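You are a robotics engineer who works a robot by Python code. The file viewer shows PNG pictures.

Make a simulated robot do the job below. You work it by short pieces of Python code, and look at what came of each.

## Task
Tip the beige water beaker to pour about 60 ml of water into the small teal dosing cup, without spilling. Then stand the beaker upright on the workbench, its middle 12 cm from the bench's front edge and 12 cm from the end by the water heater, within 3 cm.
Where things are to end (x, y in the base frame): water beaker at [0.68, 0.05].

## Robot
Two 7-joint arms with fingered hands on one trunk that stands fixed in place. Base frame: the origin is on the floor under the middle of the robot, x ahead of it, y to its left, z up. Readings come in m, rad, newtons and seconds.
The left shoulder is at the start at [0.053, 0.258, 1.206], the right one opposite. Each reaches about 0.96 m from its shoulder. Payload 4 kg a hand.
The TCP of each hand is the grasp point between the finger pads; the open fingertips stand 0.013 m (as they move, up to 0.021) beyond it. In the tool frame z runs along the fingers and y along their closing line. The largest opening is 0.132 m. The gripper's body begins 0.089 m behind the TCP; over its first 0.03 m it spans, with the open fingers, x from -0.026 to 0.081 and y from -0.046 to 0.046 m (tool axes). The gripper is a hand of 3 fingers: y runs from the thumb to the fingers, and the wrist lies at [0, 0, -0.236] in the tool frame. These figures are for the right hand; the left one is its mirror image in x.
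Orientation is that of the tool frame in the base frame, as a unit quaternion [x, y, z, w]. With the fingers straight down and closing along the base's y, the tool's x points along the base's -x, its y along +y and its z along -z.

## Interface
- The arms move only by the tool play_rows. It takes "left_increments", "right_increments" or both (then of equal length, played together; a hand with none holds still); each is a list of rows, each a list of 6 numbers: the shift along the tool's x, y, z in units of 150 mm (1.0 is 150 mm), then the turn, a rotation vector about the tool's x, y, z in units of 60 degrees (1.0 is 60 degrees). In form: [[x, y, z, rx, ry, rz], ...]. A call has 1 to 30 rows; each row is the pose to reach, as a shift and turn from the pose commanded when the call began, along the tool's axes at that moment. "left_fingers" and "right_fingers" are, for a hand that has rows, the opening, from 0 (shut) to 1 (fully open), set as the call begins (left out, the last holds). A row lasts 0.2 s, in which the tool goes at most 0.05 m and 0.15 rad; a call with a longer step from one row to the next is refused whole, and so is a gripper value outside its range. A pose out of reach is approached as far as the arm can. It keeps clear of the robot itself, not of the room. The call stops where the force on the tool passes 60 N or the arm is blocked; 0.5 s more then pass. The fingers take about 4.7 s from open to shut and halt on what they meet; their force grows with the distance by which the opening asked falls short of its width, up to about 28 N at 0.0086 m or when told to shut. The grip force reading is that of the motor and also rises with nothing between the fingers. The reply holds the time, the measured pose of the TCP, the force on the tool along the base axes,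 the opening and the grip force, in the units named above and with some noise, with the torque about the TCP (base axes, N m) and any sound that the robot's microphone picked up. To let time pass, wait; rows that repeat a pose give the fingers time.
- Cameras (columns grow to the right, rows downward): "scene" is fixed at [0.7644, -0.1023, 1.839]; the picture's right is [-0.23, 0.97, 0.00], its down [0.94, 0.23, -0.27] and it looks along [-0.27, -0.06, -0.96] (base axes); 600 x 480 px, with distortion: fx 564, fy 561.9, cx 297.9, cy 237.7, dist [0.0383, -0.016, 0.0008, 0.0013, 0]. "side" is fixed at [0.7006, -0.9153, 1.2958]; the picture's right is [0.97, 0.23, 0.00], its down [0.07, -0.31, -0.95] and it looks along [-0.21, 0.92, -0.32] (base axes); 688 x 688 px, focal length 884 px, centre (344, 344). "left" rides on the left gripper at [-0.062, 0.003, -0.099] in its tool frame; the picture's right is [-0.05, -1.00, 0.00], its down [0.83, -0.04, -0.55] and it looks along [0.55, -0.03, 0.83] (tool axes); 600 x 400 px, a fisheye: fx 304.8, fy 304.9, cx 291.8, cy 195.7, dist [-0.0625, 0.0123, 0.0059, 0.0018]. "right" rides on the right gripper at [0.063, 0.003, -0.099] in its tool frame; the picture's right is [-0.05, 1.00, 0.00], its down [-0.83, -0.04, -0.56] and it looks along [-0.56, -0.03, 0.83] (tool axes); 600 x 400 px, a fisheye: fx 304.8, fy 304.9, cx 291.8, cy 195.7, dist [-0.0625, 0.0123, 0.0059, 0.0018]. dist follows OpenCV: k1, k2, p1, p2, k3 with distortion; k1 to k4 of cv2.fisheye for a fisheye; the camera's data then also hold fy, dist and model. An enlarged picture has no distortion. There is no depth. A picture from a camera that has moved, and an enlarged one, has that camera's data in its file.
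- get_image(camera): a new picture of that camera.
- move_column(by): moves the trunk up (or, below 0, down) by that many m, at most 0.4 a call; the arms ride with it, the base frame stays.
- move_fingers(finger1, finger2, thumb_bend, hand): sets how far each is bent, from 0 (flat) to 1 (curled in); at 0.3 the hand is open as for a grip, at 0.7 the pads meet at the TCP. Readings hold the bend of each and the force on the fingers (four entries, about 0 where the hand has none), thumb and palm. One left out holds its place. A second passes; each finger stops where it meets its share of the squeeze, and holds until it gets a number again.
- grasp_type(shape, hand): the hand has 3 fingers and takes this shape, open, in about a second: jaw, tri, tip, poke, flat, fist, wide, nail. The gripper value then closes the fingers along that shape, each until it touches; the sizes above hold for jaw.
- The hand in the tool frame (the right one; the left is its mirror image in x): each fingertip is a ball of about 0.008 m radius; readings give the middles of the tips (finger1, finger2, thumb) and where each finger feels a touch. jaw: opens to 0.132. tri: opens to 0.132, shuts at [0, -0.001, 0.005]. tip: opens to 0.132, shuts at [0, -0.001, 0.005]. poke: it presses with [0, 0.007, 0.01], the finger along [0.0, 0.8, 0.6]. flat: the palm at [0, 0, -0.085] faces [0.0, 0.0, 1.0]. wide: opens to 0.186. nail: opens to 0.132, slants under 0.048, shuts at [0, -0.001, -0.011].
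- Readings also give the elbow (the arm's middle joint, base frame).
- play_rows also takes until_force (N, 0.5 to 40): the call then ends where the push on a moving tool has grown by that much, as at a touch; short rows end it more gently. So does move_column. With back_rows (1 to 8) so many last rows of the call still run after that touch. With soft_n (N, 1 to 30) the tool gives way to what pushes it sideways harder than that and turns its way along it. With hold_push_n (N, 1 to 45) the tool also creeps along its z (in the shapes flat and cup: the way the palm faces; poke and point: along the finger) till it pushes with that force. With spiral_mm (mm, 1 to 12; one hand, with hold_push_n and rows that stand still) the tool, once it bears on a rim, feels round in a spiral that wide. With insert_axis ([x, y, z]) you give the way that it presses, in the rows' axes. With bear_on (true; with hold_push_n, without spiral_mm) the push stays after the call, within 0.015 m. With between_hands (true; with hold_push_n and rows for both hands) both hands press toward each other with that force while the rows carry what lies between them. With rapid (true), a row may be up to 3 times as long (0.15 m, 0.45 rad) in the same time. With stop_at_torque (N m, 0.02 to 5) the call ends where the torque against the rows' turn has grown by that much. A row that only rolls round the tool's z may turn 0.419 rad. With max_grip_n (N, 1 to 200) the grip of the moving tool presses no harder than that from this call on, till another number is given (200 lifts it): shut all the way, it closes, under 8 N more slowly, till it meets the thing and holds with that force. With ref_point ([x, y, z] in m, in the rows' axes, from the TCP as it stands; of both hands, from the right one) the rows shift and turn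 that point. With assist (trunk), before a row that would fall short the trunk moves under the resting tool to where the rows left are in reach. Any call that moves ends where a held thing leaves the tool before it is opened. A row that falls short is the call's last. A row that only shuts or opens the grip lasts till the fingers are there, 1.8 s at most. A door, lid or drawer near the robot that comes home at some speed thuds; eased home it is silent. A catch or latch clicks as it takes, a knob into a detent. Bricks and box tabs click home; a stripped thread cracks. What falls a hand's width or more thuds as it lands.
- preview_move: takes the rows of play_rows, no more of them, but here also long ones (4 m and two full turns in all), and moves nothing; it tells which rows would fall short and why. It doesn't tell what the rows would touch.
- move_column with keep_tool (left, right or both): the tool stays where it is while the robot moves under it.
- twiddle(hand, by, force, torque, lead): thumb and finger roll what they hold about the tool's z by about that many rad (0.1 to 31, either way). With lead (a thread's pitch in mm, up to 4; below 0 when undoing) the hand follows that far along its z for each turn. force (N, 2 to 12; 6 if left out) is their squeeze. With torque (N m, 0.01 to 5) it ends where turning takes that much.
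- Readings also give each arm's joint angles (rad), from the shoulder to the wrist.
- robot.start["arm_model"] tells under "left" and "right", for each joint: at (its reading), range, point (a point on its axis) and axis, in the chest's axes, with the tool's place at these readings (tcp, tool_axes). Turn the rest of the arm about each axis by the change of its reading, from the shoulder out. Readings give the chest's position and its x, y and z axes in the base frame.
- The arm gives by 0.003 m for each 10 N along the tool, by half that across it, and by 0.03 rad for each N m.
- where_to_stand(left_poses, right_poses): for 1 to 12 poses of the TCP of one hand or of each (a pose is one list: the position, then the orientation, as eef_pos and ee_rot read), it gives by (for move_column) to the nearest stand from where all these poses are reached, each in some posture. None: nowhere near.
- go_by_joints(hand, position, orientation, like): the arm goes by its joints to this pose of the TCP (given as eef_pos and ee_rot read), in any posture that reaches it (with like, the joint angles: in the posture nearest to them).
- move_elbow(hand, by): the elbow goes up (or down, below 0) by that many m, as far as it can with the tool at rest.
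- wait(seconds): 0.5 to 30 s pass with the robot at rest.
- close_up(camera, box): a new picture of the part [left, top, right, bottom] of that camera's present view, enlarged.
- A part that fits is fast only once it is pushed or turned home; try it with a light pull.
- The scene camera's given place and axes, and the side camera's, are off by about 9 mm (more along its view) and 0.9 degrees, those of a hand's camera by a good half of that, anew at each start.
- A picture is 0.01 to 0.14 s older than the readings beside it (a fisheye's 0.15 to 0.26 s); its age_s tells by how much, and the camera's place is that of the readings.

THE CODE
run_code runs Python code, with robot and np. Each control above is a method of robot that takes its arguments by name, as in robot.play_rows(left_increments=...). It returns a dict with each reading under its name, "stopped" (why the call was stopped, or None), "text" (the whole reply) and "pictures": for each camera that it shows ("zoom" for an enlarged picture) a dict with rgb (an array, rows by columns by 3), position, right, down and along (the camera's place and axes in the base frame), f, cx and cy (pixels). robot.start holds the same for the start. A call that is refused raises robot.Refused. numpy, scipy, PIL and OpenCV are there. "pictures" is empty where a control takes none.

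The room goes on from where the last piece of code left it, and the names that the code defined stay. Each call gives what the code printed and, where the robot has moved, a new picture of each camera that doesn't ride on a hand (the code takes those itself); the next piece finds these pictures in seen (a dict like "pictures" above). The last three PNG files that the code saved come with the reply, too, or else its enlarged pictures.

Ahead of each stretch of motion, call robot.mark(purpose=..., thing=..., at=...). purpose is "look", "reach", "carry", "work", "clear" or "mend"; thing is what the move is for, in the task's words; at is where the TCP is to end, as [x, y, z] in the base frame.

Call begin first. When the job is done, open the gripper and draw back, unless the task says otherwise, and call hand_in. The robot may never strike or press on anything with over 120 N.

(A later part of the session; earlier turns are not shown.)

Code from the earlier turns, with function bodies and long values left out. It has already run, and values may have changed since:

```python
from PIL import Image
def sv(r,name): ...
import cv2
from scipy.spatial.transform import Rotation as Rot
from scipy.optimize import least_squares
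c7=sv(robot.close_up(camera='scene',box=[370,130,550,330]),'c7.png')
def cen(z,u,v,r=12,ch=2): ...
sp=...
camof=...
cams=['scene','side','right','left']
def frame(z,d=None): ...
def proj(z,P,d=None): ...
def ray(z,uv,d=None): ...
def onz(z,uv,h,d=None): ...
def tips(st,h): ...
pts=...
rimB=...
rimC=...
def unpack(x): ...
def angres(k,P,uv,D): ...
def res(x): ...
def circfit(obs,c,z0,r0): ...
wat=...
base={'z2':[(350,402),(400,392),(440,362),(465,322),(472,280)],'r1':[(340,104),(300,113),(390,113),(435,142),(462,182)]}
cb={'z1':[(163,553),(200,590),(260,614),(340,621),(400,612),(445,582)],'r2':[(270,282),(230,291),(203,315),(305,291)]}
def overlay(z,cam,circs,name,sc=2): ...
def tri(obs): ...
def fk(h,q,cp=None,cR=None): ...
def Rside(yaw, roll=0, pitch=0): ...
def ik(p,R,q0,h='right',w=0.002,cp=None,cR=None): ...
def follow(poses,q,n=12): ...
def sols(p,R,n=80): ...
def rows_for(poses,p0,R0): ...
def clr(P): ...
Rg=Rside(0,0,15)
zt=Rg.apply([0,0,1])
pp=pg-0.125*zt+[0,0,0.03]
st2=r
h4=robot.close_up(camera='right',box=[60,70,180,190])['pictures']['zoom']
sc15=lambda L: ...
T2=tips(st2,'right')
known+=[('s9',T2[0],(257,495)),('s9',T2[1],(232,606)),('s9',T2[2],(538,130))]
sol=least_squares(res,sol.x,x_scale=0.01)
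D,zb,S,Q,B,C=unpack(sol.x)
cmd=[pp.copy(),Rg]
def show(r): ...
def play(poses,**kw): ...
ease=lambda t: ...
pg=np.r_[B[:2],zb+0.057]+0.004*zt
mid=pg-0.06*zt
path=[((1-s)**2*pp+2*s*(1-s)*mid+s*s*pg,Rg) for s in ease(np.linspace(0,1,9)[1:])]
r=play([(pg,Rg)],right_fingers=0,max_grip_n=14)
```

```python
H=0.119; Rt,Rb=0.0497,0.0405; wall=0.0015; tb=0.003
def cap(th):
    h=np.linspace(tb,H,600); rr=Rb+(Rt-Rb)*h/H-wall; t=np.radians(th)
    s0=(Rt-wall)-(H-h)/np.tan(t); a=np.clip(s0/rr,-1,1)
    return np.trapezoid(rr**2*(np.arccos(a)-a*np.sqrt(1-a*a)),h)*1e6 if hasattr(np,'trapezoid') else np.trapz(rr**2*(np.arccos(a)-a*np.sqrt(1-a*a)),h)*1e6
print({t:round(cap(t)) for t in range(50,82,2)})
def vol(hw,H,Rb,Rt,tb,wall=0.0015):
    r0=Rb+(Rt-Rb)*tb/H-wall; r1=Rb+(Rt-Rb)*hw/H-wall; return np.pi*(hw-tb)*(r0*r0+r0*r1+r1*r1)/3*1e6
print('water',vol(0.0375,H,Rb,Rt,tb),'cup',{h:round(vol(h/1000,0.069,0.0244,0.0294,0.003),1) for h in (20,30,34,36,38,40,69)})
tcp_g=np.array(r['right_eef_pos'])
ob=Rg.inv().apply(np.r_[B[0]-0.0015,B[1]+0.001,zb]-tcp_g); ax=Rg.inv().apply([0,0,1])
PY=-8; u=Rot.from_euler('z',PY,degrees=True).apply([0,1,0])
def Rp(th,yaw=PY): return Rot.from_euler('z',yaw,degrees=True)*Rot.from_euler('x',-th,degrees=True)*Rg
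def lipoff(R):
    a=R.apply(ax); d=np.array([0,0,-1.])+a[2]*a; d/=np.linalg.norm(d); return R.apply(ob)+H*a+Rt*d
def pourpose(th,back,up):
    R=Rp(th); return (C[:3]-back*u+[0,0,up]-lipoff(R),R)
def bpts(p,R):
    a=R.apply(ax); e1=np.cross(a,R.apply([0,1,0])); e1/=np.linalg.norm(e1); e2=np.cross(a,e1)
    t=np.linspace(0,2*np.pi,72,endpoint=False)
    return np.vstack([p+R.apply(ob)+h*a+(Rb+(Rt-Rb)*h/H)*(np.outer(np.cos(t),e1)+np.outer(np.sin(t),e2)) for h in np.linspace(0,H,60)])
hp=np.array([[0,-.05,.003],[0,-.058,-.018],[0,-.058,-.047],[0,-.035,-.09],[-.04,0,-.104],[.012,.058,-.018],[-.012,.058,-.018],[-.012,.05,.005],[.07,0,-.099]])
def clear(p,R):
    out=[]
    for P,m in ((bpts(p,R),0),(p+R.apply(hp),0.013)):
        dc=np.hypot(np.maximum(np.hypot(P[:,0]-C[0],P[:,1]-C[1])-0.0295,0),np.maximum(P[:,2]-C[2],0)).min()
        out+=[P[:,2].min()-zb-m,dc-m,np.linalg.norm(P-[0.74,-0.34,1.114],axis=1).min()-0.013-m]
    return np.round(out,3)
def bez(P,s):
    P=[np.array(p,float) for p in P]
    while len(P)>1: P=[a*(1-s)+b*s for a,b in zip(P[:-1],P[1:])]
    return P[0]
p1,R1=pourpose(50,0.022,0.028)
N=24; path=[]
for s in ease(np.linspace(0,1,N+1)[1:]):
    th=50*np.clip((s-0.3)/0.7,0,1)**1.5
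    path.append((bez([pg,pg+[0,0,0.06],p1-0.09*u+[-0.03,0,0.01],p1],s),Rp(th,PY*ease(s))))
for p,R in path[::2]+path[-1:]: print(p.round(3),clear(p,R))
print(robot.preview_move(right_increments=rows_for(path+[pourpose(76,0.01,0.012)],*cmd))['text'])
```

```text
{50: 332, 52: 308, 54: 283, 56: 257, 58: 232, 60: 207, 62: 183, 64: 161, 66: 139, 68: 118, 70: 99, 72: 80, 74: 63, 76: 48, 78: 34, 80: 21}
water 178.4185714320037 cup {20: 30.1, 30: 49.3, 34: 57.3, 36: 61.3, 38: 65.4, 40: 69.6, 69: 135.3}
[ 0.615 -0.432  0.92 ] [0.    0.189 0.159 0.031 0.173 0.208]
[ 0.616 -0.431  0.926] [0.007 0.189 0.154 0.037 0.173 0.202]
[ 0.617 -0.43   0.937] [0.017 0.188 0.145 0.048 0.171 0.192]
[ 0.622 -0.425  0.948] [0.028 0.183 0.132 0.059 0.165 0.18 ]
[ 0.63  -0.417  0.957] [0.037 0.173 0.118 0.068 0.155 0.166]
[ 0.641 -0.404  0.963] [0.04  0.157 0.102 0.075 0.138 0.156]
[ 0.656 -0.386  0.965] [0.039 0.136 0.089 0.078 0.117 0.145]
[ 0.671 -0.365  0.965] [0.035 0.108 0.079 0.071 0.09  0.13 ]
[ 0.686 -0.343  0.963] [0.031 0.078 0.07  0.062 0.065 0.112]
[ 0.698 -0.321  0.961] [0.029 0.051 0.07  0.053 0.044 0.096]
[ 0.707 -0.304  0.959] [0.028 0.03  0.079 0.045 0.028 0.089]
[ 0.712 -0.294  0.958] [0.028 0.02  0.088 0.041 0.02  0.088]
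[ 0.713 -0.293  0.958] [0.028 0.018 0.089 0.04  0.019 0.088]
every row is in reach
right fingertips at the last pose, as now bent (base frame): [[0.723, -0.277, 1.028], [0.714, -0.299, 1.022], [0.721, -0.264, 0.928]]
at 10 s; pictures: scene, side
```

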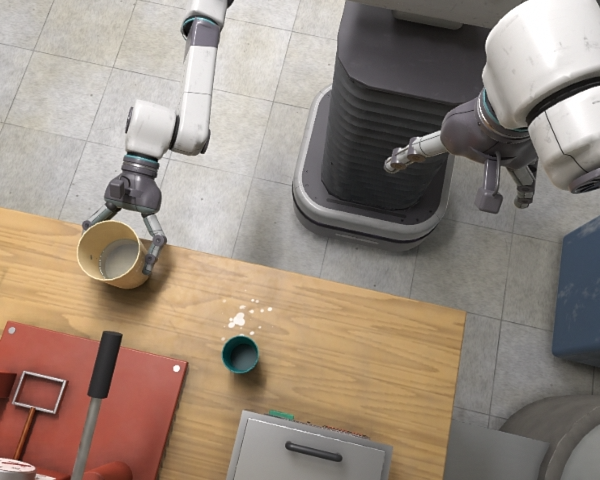

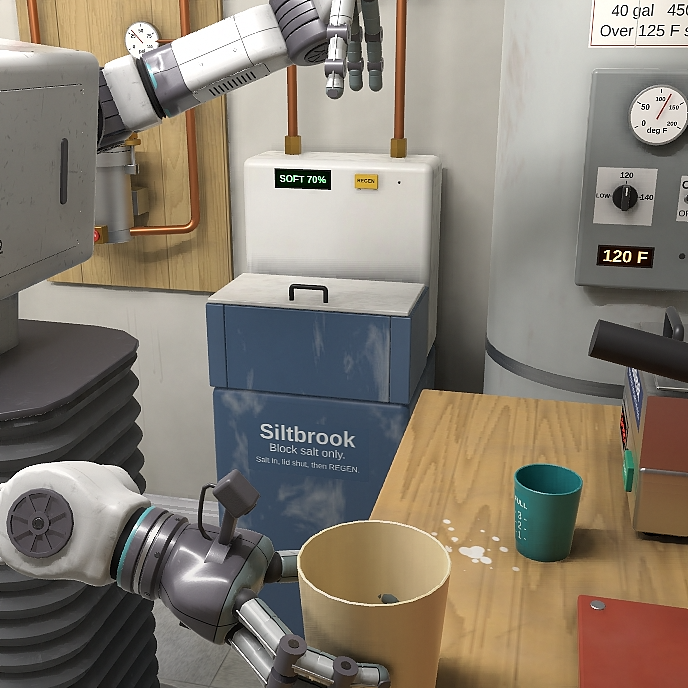

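```python
robot.mark(purpose='carry',thing='water beaker',at=p1.round(4).tolist())
r=play(path)
a1=sv(robot.close_up(camera='side',box=[430,380,650,620]),'a1.png')
a2=sv(robot.close_up(camera='scene',box=[140,285,280,395]),'a2.png')
h1=sv(robot.get_image(camera='right'),'h1.png')
```

```text
t 16.2 stopped None
   right_eef_pos: [0.7129, -0.2924, 0.9572]
   right_ee_rot: [0.735, 0.207, 0.528, 0.372]
   right_contact_force: [-0.3, 0.0, -2.2]
   right_wrist_torque: [0.04, -0.01, 0.03]
   right_gripper_width: 0.0831
   right_grasp_force: 13.9
   right_shape: jaw
   right_bend: [0.45, 0.45, 0.45]
   right_finger forces: [5.7, 6.4, 0.0, 0.1, 14.1, 0.0]
   right_fingertips: [[0.012, 0.049, 0.0068], [-0.0118, 0.0488, 0.0057], [0.0003, -0.0504, 0.003]]
   right_touch: [[0.0112, 0.0444, 0.0021], [-0.0108, 0.0434, 0.005], [0.0006, -0.0455, -0.0016]]
   right_joint angles: [0.349, 0.284, -0.429, 1.714, -0.806, -0.883, 1.82]
   right_elbow: [0.1535, -0.3417, 0.8896]
   right joints allow a turn about the tool's z of: [1.396, -6.109]
   chest position: [0.0187, -0.001, 1.2105]
at 16 s; pictures: scene, side, a1.png, a2.png, h1.png
```

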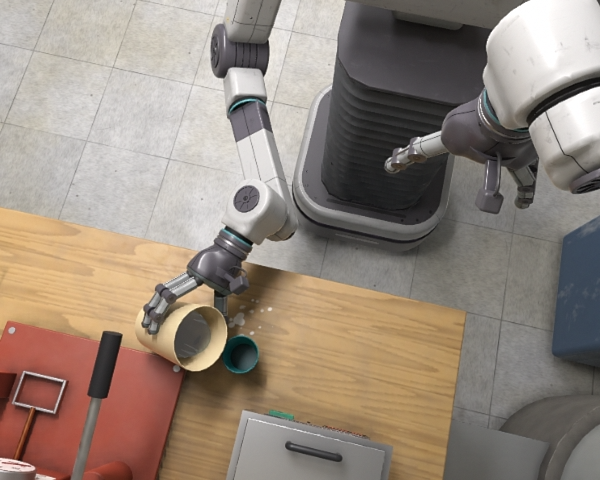

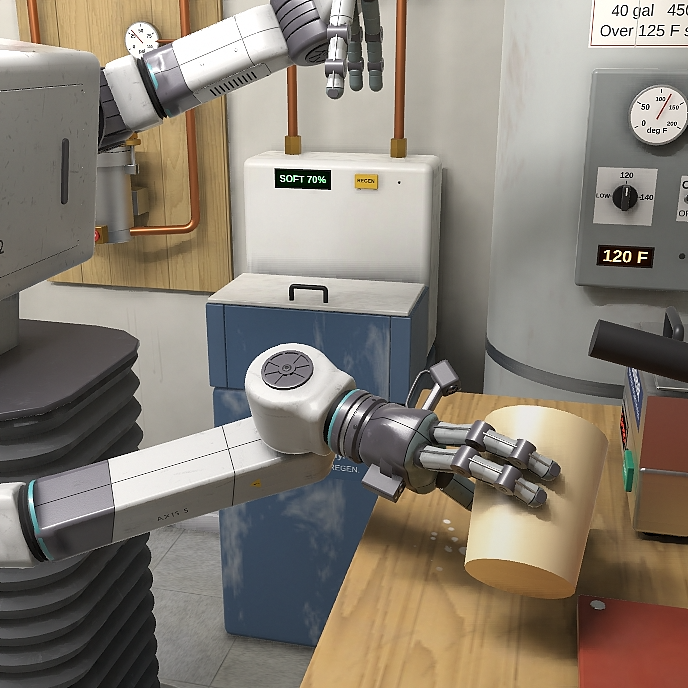

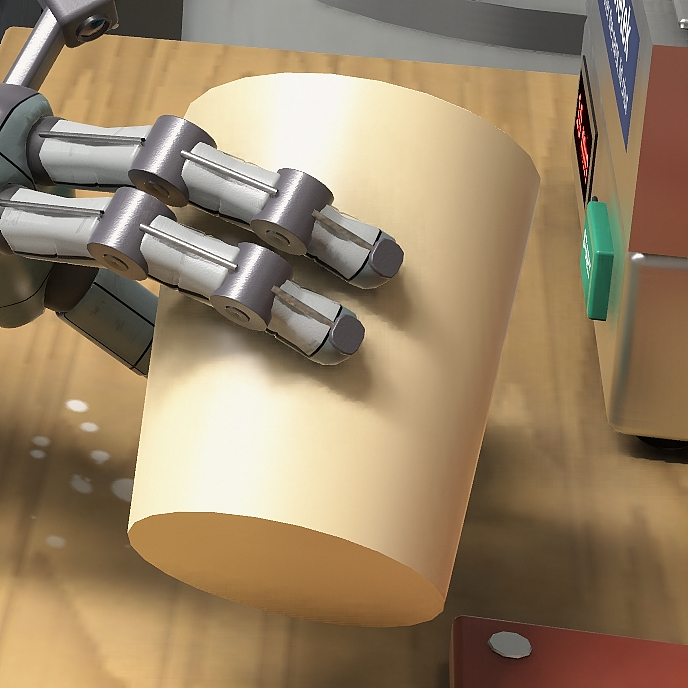

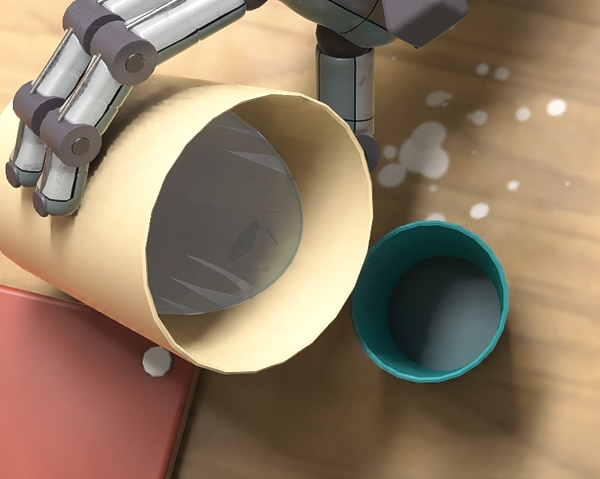

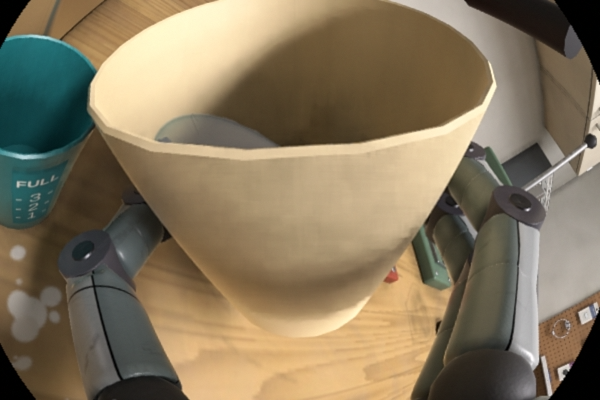

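```python
st3=r
l3=sv(robot.close_up(camera='left',box=[500,0,600,100]),'l3.png')
h5=sv(robot.close_up(camera='right',box=[0,10,200,210]),'h5.png')
def circ3(c,a,rad,n=73):
    e1=np.cross(a,[1,0,0]); e1/=np.linalg.norm(e1); e2=np.cross(a,e1); t=np.linspace(0,2*np.pi,n)
    return c+rad*(np.outer(np.cos(t),e1)+np.outer(np.sin(t),e2))
def ov3(z,cam,Ps,name,sc=1.5):
    im=cv2.resize(z['rgb'],None,fx=sc,fy=sc,interpolation=cv2.INTER_CUBIC)
    for P in Ps:
        for p in (proj(z,P,D[cam])+.5)*sc-.5:
            if np.abs(p).max()<5000: cv2.circle(im,(int(round(p[0])),int(round(p[1]))),1,(255,0,0),-1)
    Image.fromarray(im).save(name)
pm=np.array(r['right_eef_pos']); Rm=Rot.from_quat(r['right_ee_rot'])
obsR=[(a2,'scene',[(268,93),(330,112),(360,152),(371,205),(363,262),(340,315),(302,355),(262,371),(220,371),(183,353),(158,318),(145,272),(149,218),(168,165),(198,124),(232,102)])]
obsB=[(a1,'side',[(128,533),(140,516),(190,511),(270,518),(350,541),(415,572),(444,603),(430,620),(380,627),(290,616),(210,591),(150,560)])]
def fitbeaker(obsR,obsB,c0,a0):
    def un(x):
        a=a0+np.array([x[3],x[4],x[5]]); return c0+x[:3],a/np.linalg.norm(a)
    def f(x):
        c,a=un(x); out=[np.dot(x[3:],a0)]
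        for obs,cc,rad in((obsR,c+H*a,0.049),(obsB,c,0.0403)):
            for z,cam,uv in obs:
                p,v=ray(z,uv,D[cam]); P=circ3(cc,a,rad,1500)-p
                for vi in v:
                    d=np.linalg.norm(np.cross(P,vi),axis=1).min()
                    W=p+vi*np.dot(cc-p,a)/np.dot(vi,a); out.append(d*np.sign(np.linalg.norm(W-cc)-rad))
        return np.array(out)
    s=least_squares(f,np.zeros(6),diff_step=None,x_scale=.01,method='trf',jac=lambda x:np.array([(f(x+e*3e-4)-f(x-e*3e-4))/6e-4 for e in np.eye(6)]).T); return (*un(s.x),np.std(s.fun))
c_,a_,e_=fitbeaker(obsR,obsB,pm+Rm.apply(ob),Rm.apply(ax))
print('pred',pm+Rm.apply(ob),Rm.apply(ax),'fit',c_,a_,e_,'tilt',np.degrees(np.arccos(a_[2])),np.degrees(np.arccos(Rm.apply(ax)[2])))
d=np.array([0,0,-1.])+a_[2]*a_; d/=np.linalg.norm(d); print('lip-C',c_+H*a_+Rt*d-C[:3], 'pred',pm+lipoff(Rm)-C[:3])
ov3(h5,'right',[circ3(c_+H*a_,a_,.049),circ3(C[:3],np.array([0,0,1.]),C[3])],'h5.png')
ov3(l3,'left',[circ3(c_+H*a_,a_,.049),circ3(C[:3],np.array([0,0,1.]),C[3])],'l3.png')
```

```text
pred [ 0.70105933 -0.33501798  0.92115359] [0.10404197 0.75814151 0.64373653] fit [ 0.70281749 -0.33714088  0.92033897] [0.0976391  0.75306809 0.6506574 ] 0.0005771361939402078 tilt 49.40881457724433 49.9289889807439
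lip-C [-0.00246099 -0.02350033  0.02800445] pred [-0.00326533 -0.0211463   0.02770346]
at 16 s; pictures: h5.png, l3.png
```

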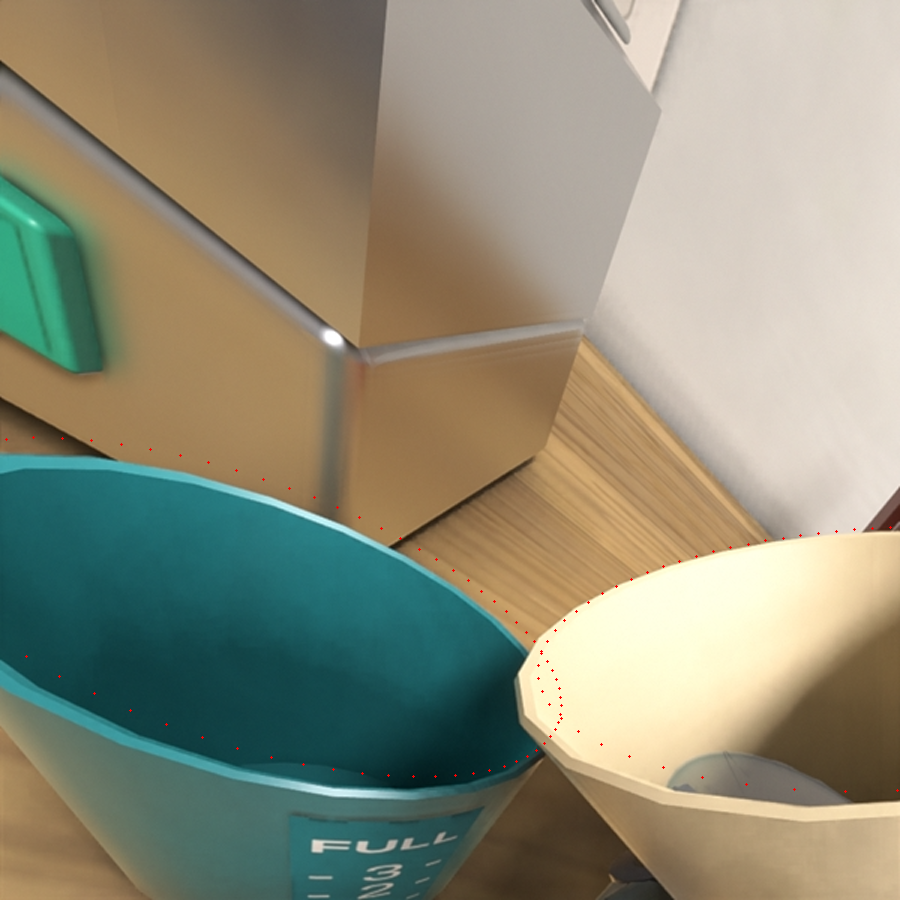

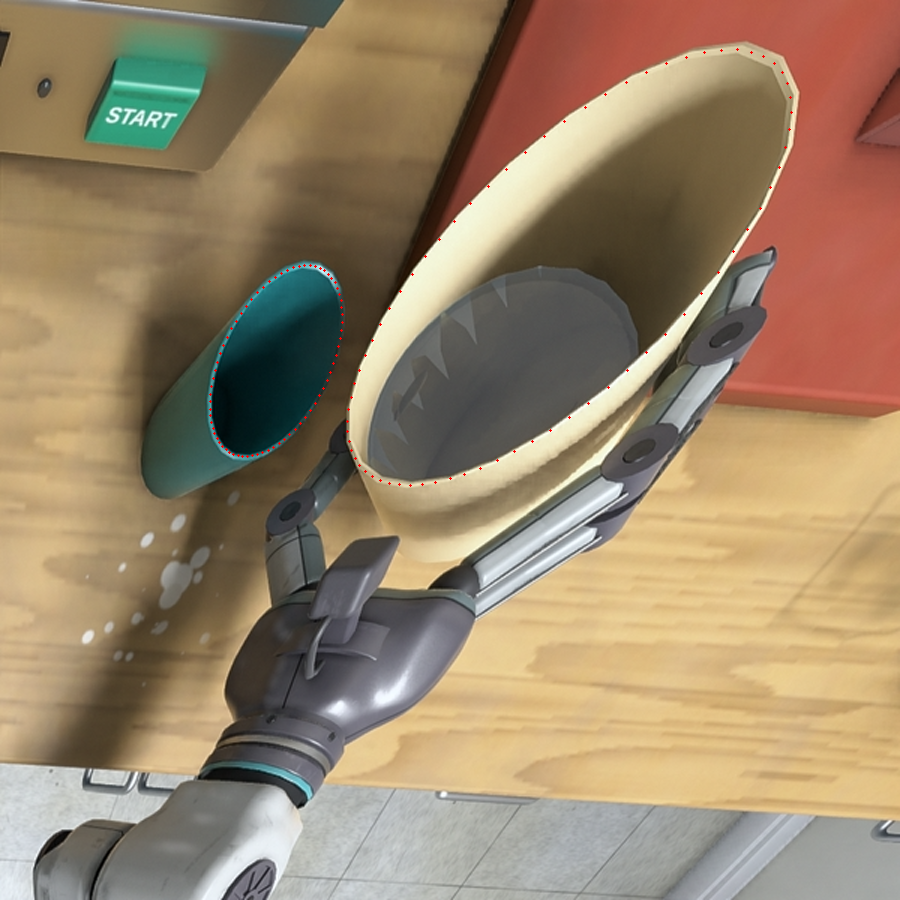

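```python
ob=cmd[1].inv().apply(c_-cmd[0]); ax=cmd[1].inv().apply(a_)
def upof(th): return 0.0065+0.0205*np.tan(np.radians(86-th))
def pp_(th): return pourpose(th,0.009,upof(th))
for th in (58,62,66,70,74): print(th,pp_(th)[0].round(4),clear(*pp_(th)))
path=[pourpose(50+8*s,0.022-0.013*s,0.028+(upof(58)-0.028)*s) for s in ease(np.linspace(0,1,9)[1:])]
ok=min(min(clear(*q)[[1,4]]) for q in path); print(ok)
if ok>=0.003:
    robot.mark(purpose='work',thing='water beaker',at=pp_(68)[0].round(4).tolist())
    r=play(path); TH=58
    r=robot.wait(seconds=3); show(r)
    a2=sv(robot.close_up(camera='scene',box=[170,300,280,390]),'a2.png')
    h5=sv(robot.close_up(camera='right',box=[0,10,200,210]),'h5.png')
```

```text
58 [ 0.714  -0.278   0.9578] [0.03  0.006 0.105 0.035 0.01  0.091]
62 [ 0.7141 -0.2772  0.9614] [0.036 0.006 0.106 0.036 0.013 0.089]
66 [ 0.7142 -0.2761  0.965 ] [0.042 0.006 0.105 0.038 0.015 0.088]
70 [ 0.7144 -0.2746  0.9687] [0.048 0.006 0.103 0.04  0.017 0.086]
74 [ 0.7146 -0.2727  0.9722] [0.055 0.006 0.101 0.042 0.019 0.083]
0.006
t 18.1 stopped None
   right_eef_pos: [0.7141, -0.279, 0.9566]
   right_ee_rot: [0.713, 0.245, 0.505, 0.42]
   right_contact_force: [-1.1, -0.3, -2.2]
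   right_wrist_torque: [0.02, -0.02, 0.01]
   right_gripper_width: 0.0822
   right_grasp_force: 13.8
   right_shape: jaw
   right_bend: [0.45, 0.45, 0.45]
   right_finger forces: [7.2, 5.9, 0.1, 0.0, 15.3, 0.0]
   right_fingertips: [[0.0118, 0.0484, 0.0053], [-0.0118, 0.0488, 0.0057], [0.0002, -0.0512, 0.0038]]
   right_touch: [[0.0108, 0.0432, 0.003], [-0.011, 0.0437, 0.0046], [0.0, -0.0446, -0.0031]]
   right_joint angles: [0.372, 0.279, -0.476, 1.676, -0.885, -0.913, 1.768]
   right_elbow: [0.1577, -0.3396, 0.8912]
   right joints allow a turn about the tool's z of: [1.571, -5.934]
   chest position: [0.0187, -0.0009, 1.2105]
t 21.2 stopped None
   right_eef_pos: [0.7141, -0.279, 0.9568]
   right_ee_rot: [0.713, 0.245, 0.505, 0.42]
   right_contact_force: [0.0, -1.1, -2.7]
   right_mean force: [-0.04, -0.12, -2.46]
   right_wrist_torque: [0.01, 0.01, 0.02]
   right_gripper_width: 0.0822
   right_grasp_force: 14.0
   right_shape: jaw
   right_bend: [0.45, 0.45, 0.45]
   right_finger forces: [7.2, 6.0, 0.0, 0.1, 15.4, 0.0]
   right_fingertips: [[0.0118, 0.0484, 0.0053], [-0.0118, 0.0488, 0.0057], [0.0002, -0.0512, 0.0038]]
   right_touch: [[0.0113, 0.0442, 0.0033], [-0.011, 0.0437, 0.0041], [0.0003, -0.0448, -0.0024]]
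   right_joint angles: [0.372, 0.281, -0.476, 1.676, -0.885, -0.913, 1.768]
   right_elbow: [0.1577, -0.3396, 0.8912]
   chest position: [0.0187, -0.0009, 1.2105]
at 21 s; pictures: scene, side, a2.png, h5.png
```

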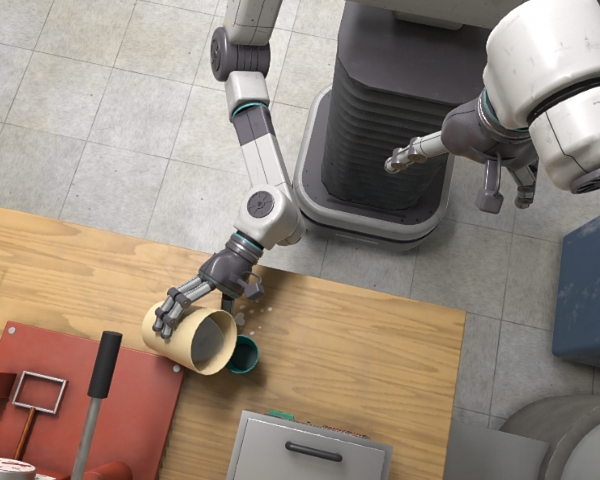

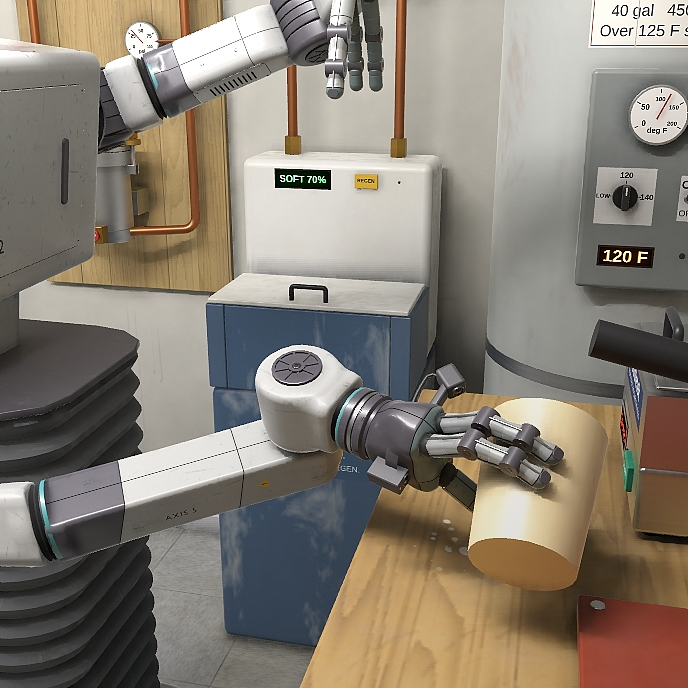

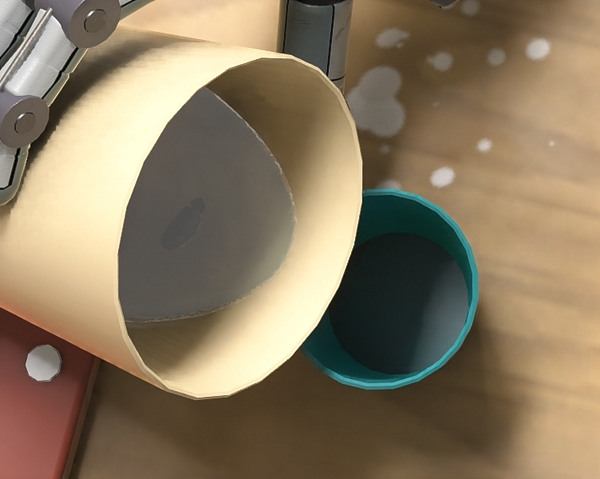

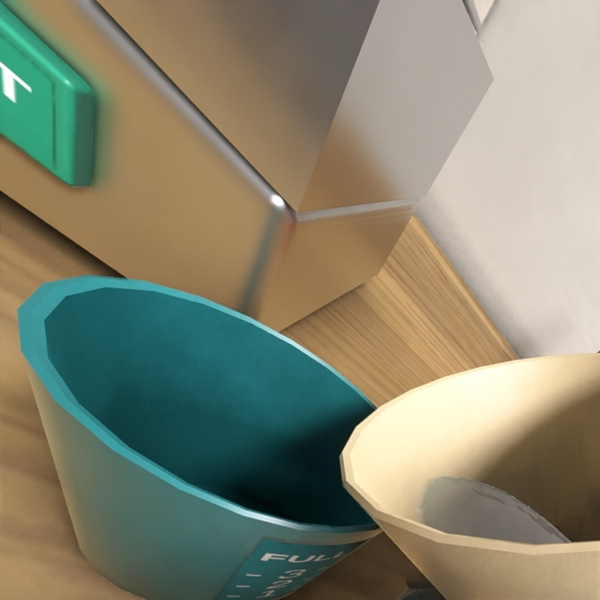

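```python
a1=sv(robot.close_up(camera='side',box=[430,380,650,620]),'a1.png')
def vol_t(th,drop):
    h=np.linspace(tb,H,600); rr=Rb+(Rt-Rb)*h/H-wall; t=np.radians(th)
    s0=(Rt-wall)-(H-h)/np.tan(t)+drop/np.sin(t); a=np.clip(s0/rr,-1,1)
    y=rr**2*(np.arccos(a)-a*np.sqrt(1-a*a)); return y.mean()*(H-tb)*1e6
def hitwall(z,cam,uv,c,a,Rb,Rt,H,wall=0.0015):
    p,v=ray(z,uv,D[cam]); out=[]
    for vi in v:
        t0=np.dot(c+a*H/2-p,vi); t=np.linspace(max(t0-.15,0),t0+.15,12001); P=p+np.outer(t,vi); h=(P-c)@a
        g=np.linalg.norm(P-c-np.outer(h,a),axis=1)-(Rb+(Rt-Rb)*h/H-wall)
        i=np.nonzero((g[:-1]<0)&(g[1:]>=0))[0]; out.append(P[i[-1]] if len(i) else np.full(3,np.nan))
    return np.array(out)
obsR=[(a2,'scene',[(292,57),(325,77),(350,117),(361,168),(358,225),(345,280),(318,332),(276,373),(235,393),(196,396),(160,382),(132,346),(118,295),(122,230),(145,165),(178,110),(215,76),(252,58)])]
c_,a_,e_=fitbeaker(obsR,[],cmd[0]+cmd[1].apply(ob),cmd[1].apply(ax))
print(cmd[0]+cmd[1].apply(ob),cmd[1].apply(ax),c_,a_,e_)
d=np.array([0,0,-1.])+a_[2]*a_; d/=np.linalg.norm(d); lip=c_+H*a_+(Rt-wall)*d; th=np.degrees(np.arccos(a_[2])); print(th,lip-C[:3])
W=hitwall(a2,'scene',[(296,222),(285,175),(280,268),(245,125),(230,303),(170,320)],c_,a_,Rb,Rt,H)
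print((lip[2]-W[:,2]).round(4),[round(vol_t(th,x)) for x in lip[2]-W[:,2]])
```

```text
[ 0.70333636 -0.32682886  0.92719683] [0.10921333 0.83542302 0.53864721] [ 0.706103   -0.32680832  0.92564958] [0.08120936 0.83715981 0.54089601] 0.00038734358813854916
57.25534482190922 [-0.00277132 -0.00928072  0.0174537 ]
[0.01   0.0097 0.0103 0.0103 0.0111 0.011 ] [153, 155, 150, 150, 144, 145]
at 21 s; pictures: a1.png
```

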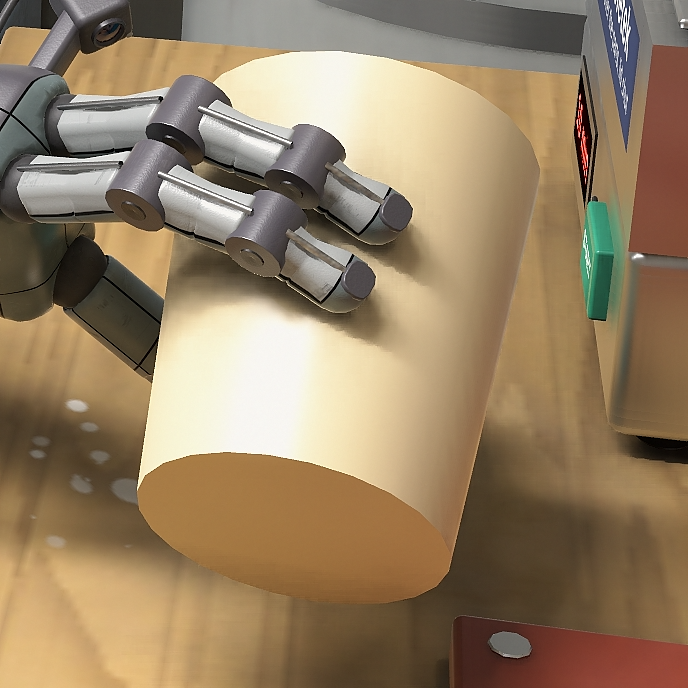

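```python
def tilt(to,n,hold=0):
    global TH
    path=[pp_(TH+(to-TH)*s) for s in np.sin(np.linspace(0,np.pi/2,n+1)[1:])]+[pp_(to)]*hold
    r=play(path); TH=to; return r
def look():
    global a2,h5,l3
    a2=sv(robot.close_up(camera='scene',box=[170,300,280,390]),'a2.png')
    h5=sv(robot.close_up(camera='right',box=[10,20,160,170]),'h5.png')
    l3=sv(robot.close_up(camera='left',box=[500,0,600,100]),'l3.png')
r=tilt(66,15); look()
```

```text
t 24.3 stopped None
   right_eef_pos: [0.7146, -0.2752, 0.9657]
   right_ee_rot: [0.688, 0.283, 0.48, 0.465]
   right_contact_force: [-1.2, 0.6, -2.6]
   right_wrist_torque: [0.02, -0.01, 0.0]
   right_gripper_width: 0.0825
   right_grasp_force: 14.1
   right_shape: jaw
   right_bend: [0.45, 0.45, 0.45]
   right_finger forces: [7.1, 6.0, 0.0, 0.0, 15.4, 0.0]
   right_fingertips: [[0.0118, 0.0484, 0.0053], [-0.0118, 0.0488, 0.0057], [0.0002, -0.0512, 0.0038]]
   right_touch: [[0.0108, 0.0442, 0.0031], [-0.0108, 0.0433, 0.005], [0.0004, -0.0449, -0.0028]]
   right_joint angles: [0.389, 0.297, -0.506, 1.669, -0.918, -0.939, 1.679]
   right_elbow: [0.1657, -0.3429, 0.8965]
   right joints allow a turn about the tool's z of: [1.571, -5.76]
   chest position: [0.0186, -0.0009, 1.2105]
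at 25 s; pictures: scene, side, a2.png, h5.png, l3.png
```

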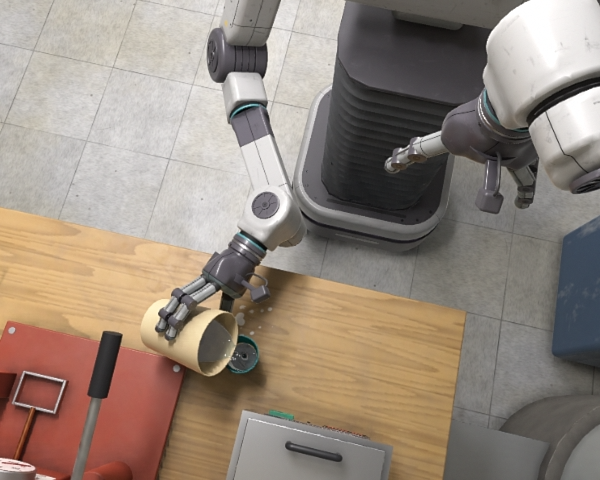

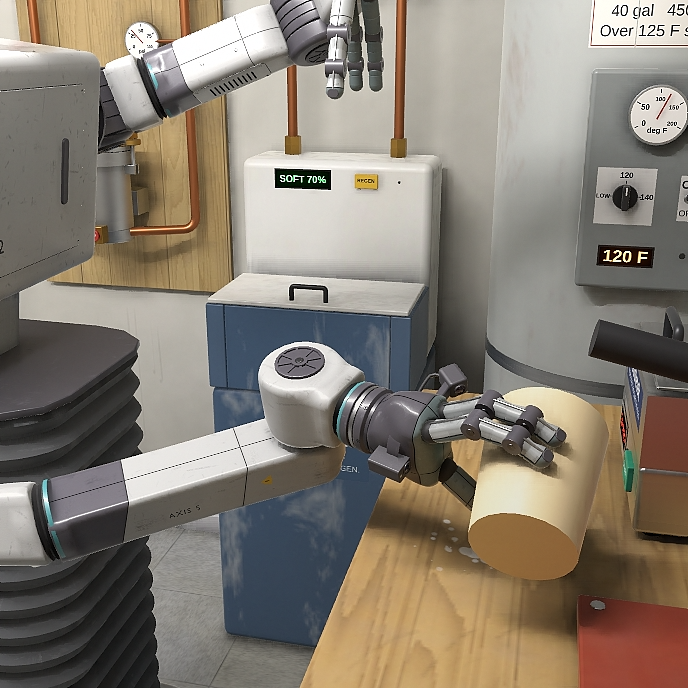

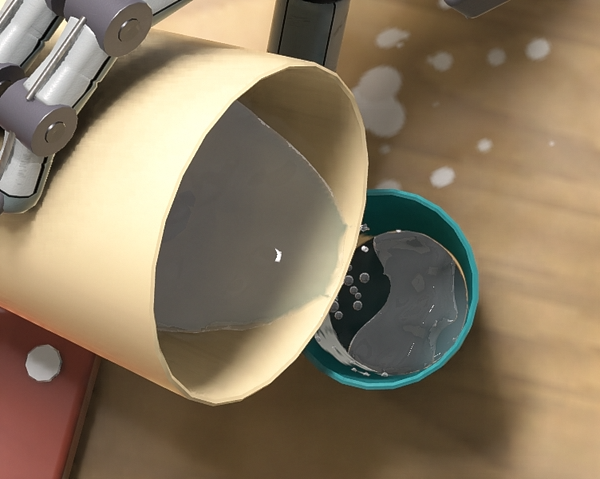

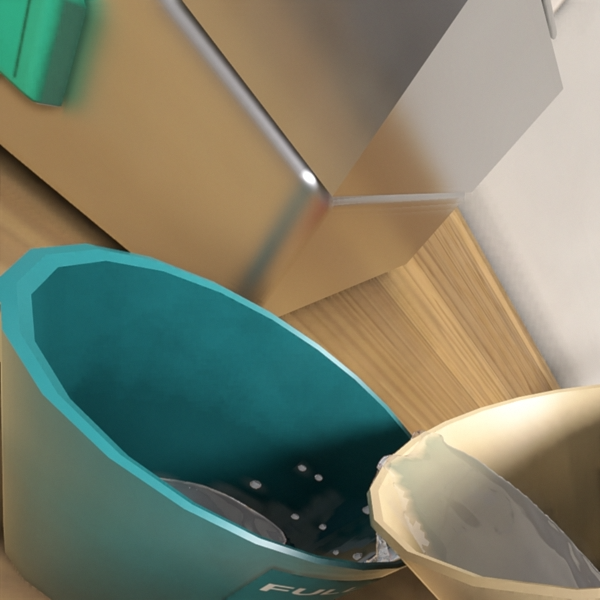

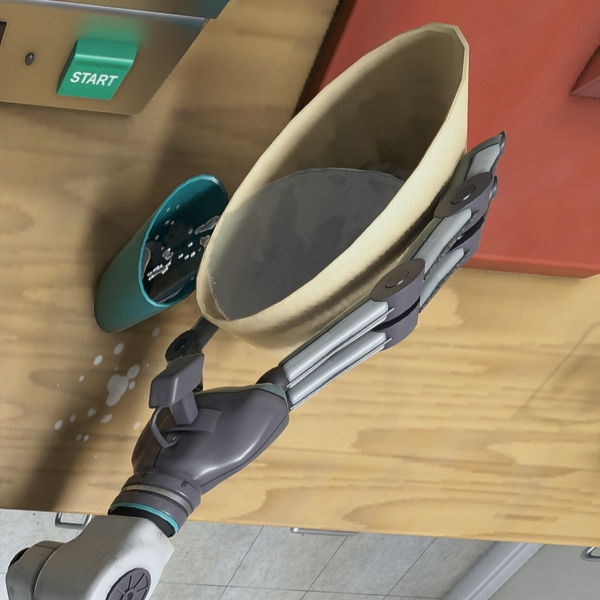

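```python
r=robot.wait(seconds=2); print(r['time_s'],r['right_mean force'],r['right_eef_pos'],r['right_ee_rot'])
look()
a2=sv(robot.close_up(camera='scene',box=[205,320,275,390]),'a2.png')
```

```text
30.6 [-0.02, 0.08, -2.36] [0.7147, -0.275, 0.9658] [0.688, 0.283, 0.48, 0.465]
at 31 s; pictures: scene, side, h5.png, l3.png, a2.png
```

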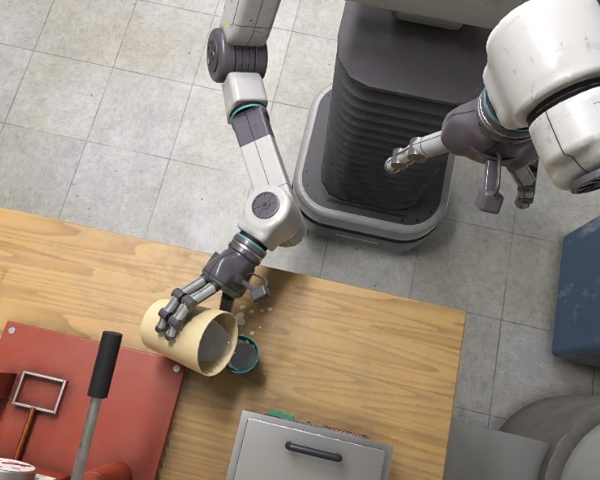

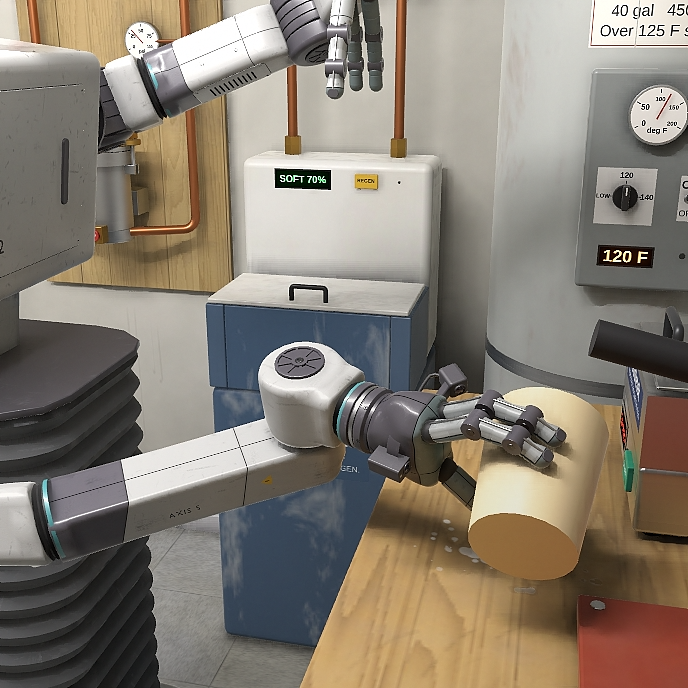

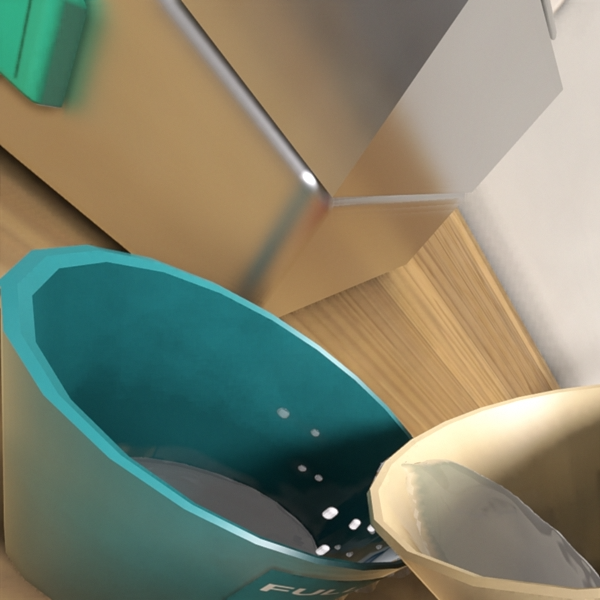

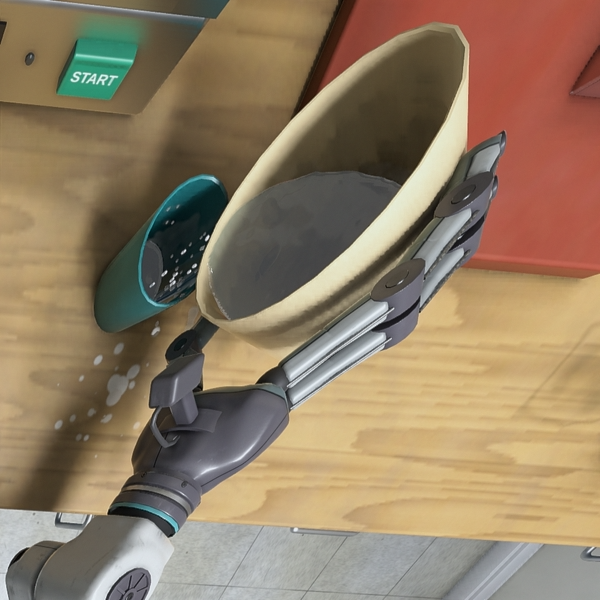

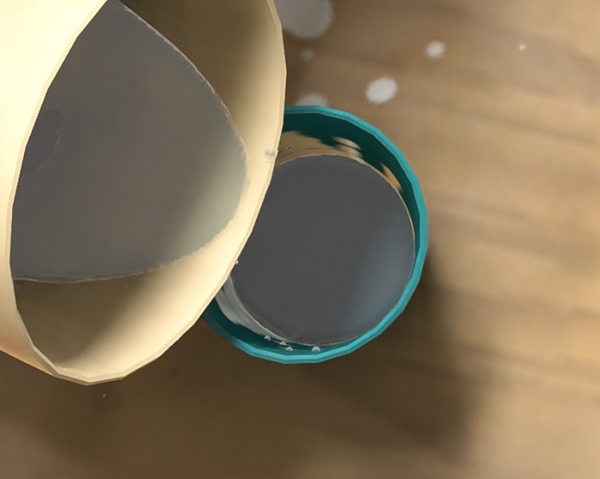

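```python
def gam(z,g=0.55): 
    z=dict(z); z['rgb']=(255*(z['rgb']/255.)**g).astype(np.uint8); return z
a1=sv(robot.close_up(camera='side',box=[460,520,590,630]),'a1.png')
h6=robot.close_up(camera='right',box=[10,40,110,160])['pictures']['zoom']
Image.fromarray(cv2.resize(gam(h6)['rgb'],None,fx=2,fy=2,interpolation=cv2.INTER_CUBIC)).save('h6.png')
Image.fromarray(cv2.resize(gam(l3)['rgb'][160:360,80:280],None,fx=5,fy=5,interpolation=cv2.INTER_CUBIC)).save('l4.png')
Hc=C[2]-zb; cc=np.r_[C[:2],zb]; up=np.array([0,0,1.])
print(hitwall(a2,'scene',[(325,154),(375,169),(285,162),(405,205),(300,342),(250,316),(233,280)],cc,up,0.0244,0.0294,Hc)[:,2]-zb)
print(hitwall(a2,'scene',[(300,133),(345,140),(392,175)],cc,up,0.0244,0.0294,Hc)[:,2]-zb)
```

```text
[ 0.00832506  0.01028711  0.00854348  0.00737134 -0.00065662  0.00999282
  0.00487295]
[0.04084591 0.03635246 0.02889924]
at 35 s; pictures: a1.png, h6.png, l4.png
```

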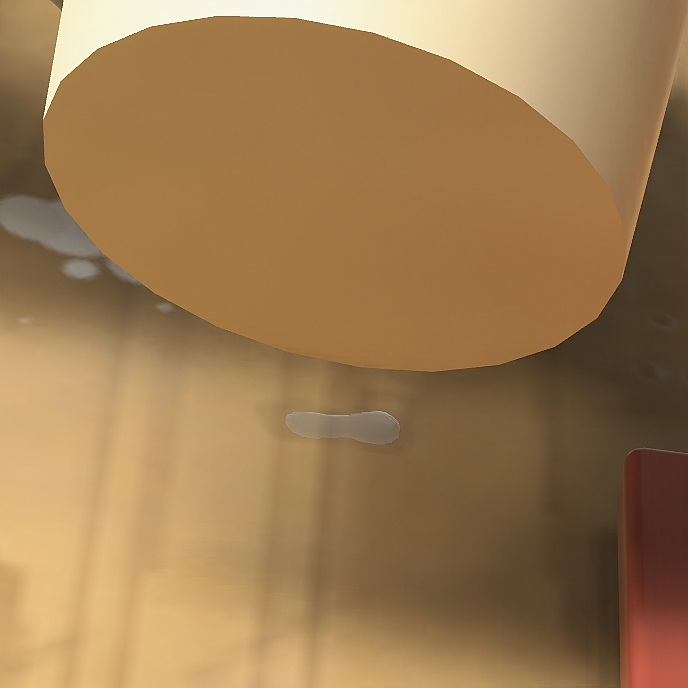

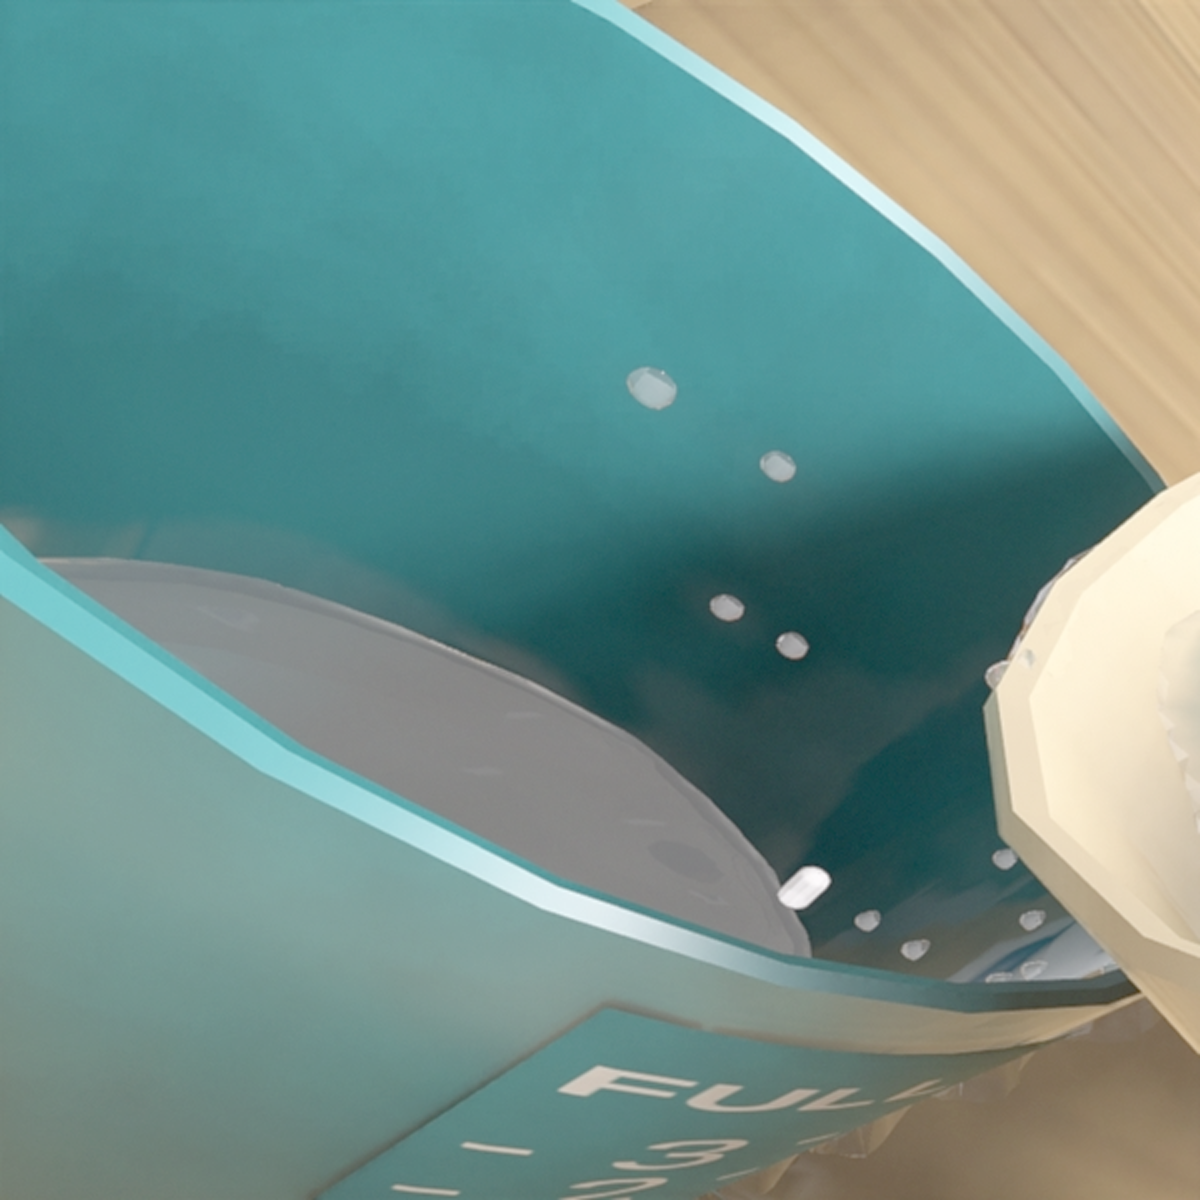

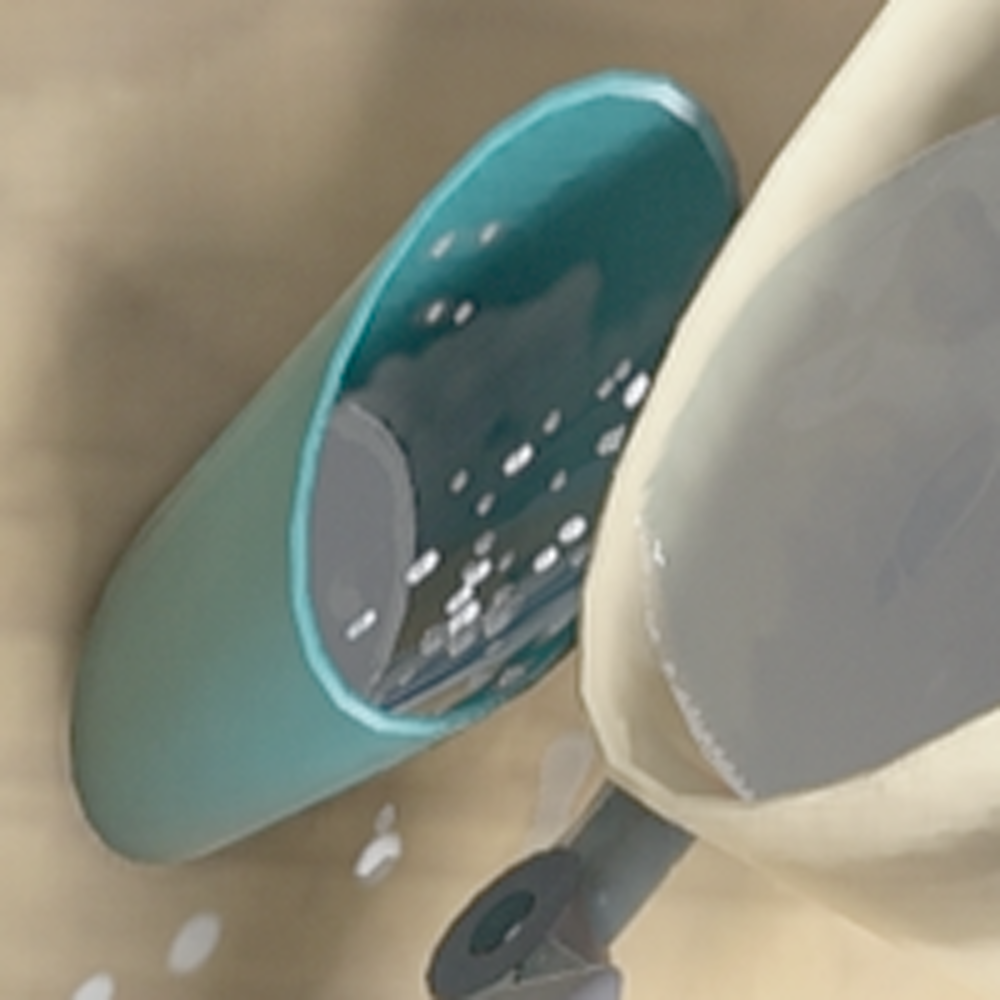

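```python
rr_=robot.get_image(camera='right'); h1=rr_['pictures']['right']
Image.fromarray(cv2.resize(gam(h1,.7)['rgb'],None,fx=2,fy=2,interpolation=cv2.INTER_CUBIC)).save('h1.png')
h7=robot.close_up(camera='right',box=[20,100,180,260])['pictures']['zoom']
Image.fromarray(cv2.resize(gam(h7,.7)['rgb'],None,fx=2,fy=2,interpolation=cv2.INTER_CUBIC)).save('h7.png')
rr_=robot.close_up(camera='left',box=[545,0,590,40]); l5=rr_['pictures']['zoom']; print({k:v for k,v in l5.items() if k!='rgb'},rr_.get('time_s'))
Image.fromarray(gam(l5,.7)['rgb']).save('l5.png')
print(onz(a1,[(287,422),(400,428),(375,411),(375,444),(662,322),(652,372)],zb,D['side']))
print(hitwall(l3,'left',[((x+.5)/5-.5+80,(y+.5)/5-.5+160) for x,y in [(350,402),(400,440),(415,510),(405,610),(385,680)]],cc,up,0.0244,0.0294,Hc)[:,2]-zb)
print(hitwall(h6,'right',np.array([(100,558),(280,585),(450,648),(620,735),(740,850),(805,935)])/2,cc,up,0.0244,0.0294,Hc)[:,2]-zb)
```

```text
{'position': array([0.5534, 0.04  , 1.356 ]), 'right': array([ 0.0527, -0.9986, -0.0025]), 'down': array([-0.8296, -0.0451,  0.5565]), 'along': array([-0.5558, -0.0272, -0.8308]), 'f': 463.6, 'cx': -394.3, 'cy': 993.9, 'age_s': 0.237} None
[[ 0.69942279 -0.26583476  0.86295322]
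 [ 0.71692894 -0.2634018   0.86295322]
 [ 0.71292634 -0.25959828  0.86295322]
 [ 0.71321036 -0.26868416  0.86295322]
 [ 0.75807209 -0.2232603   0.86295322]
 [ 0.75614623 -0.23838457  0.86295322]]
[0.01717559 0.01573705 0.01379198 0.01252521 0.01314655]
[0.01418076 0.01358956 0.01197077 0.01133861 0.00920836 0.00952358]
at 36 s; pictures: h1.png, h7.png, l5.png
```

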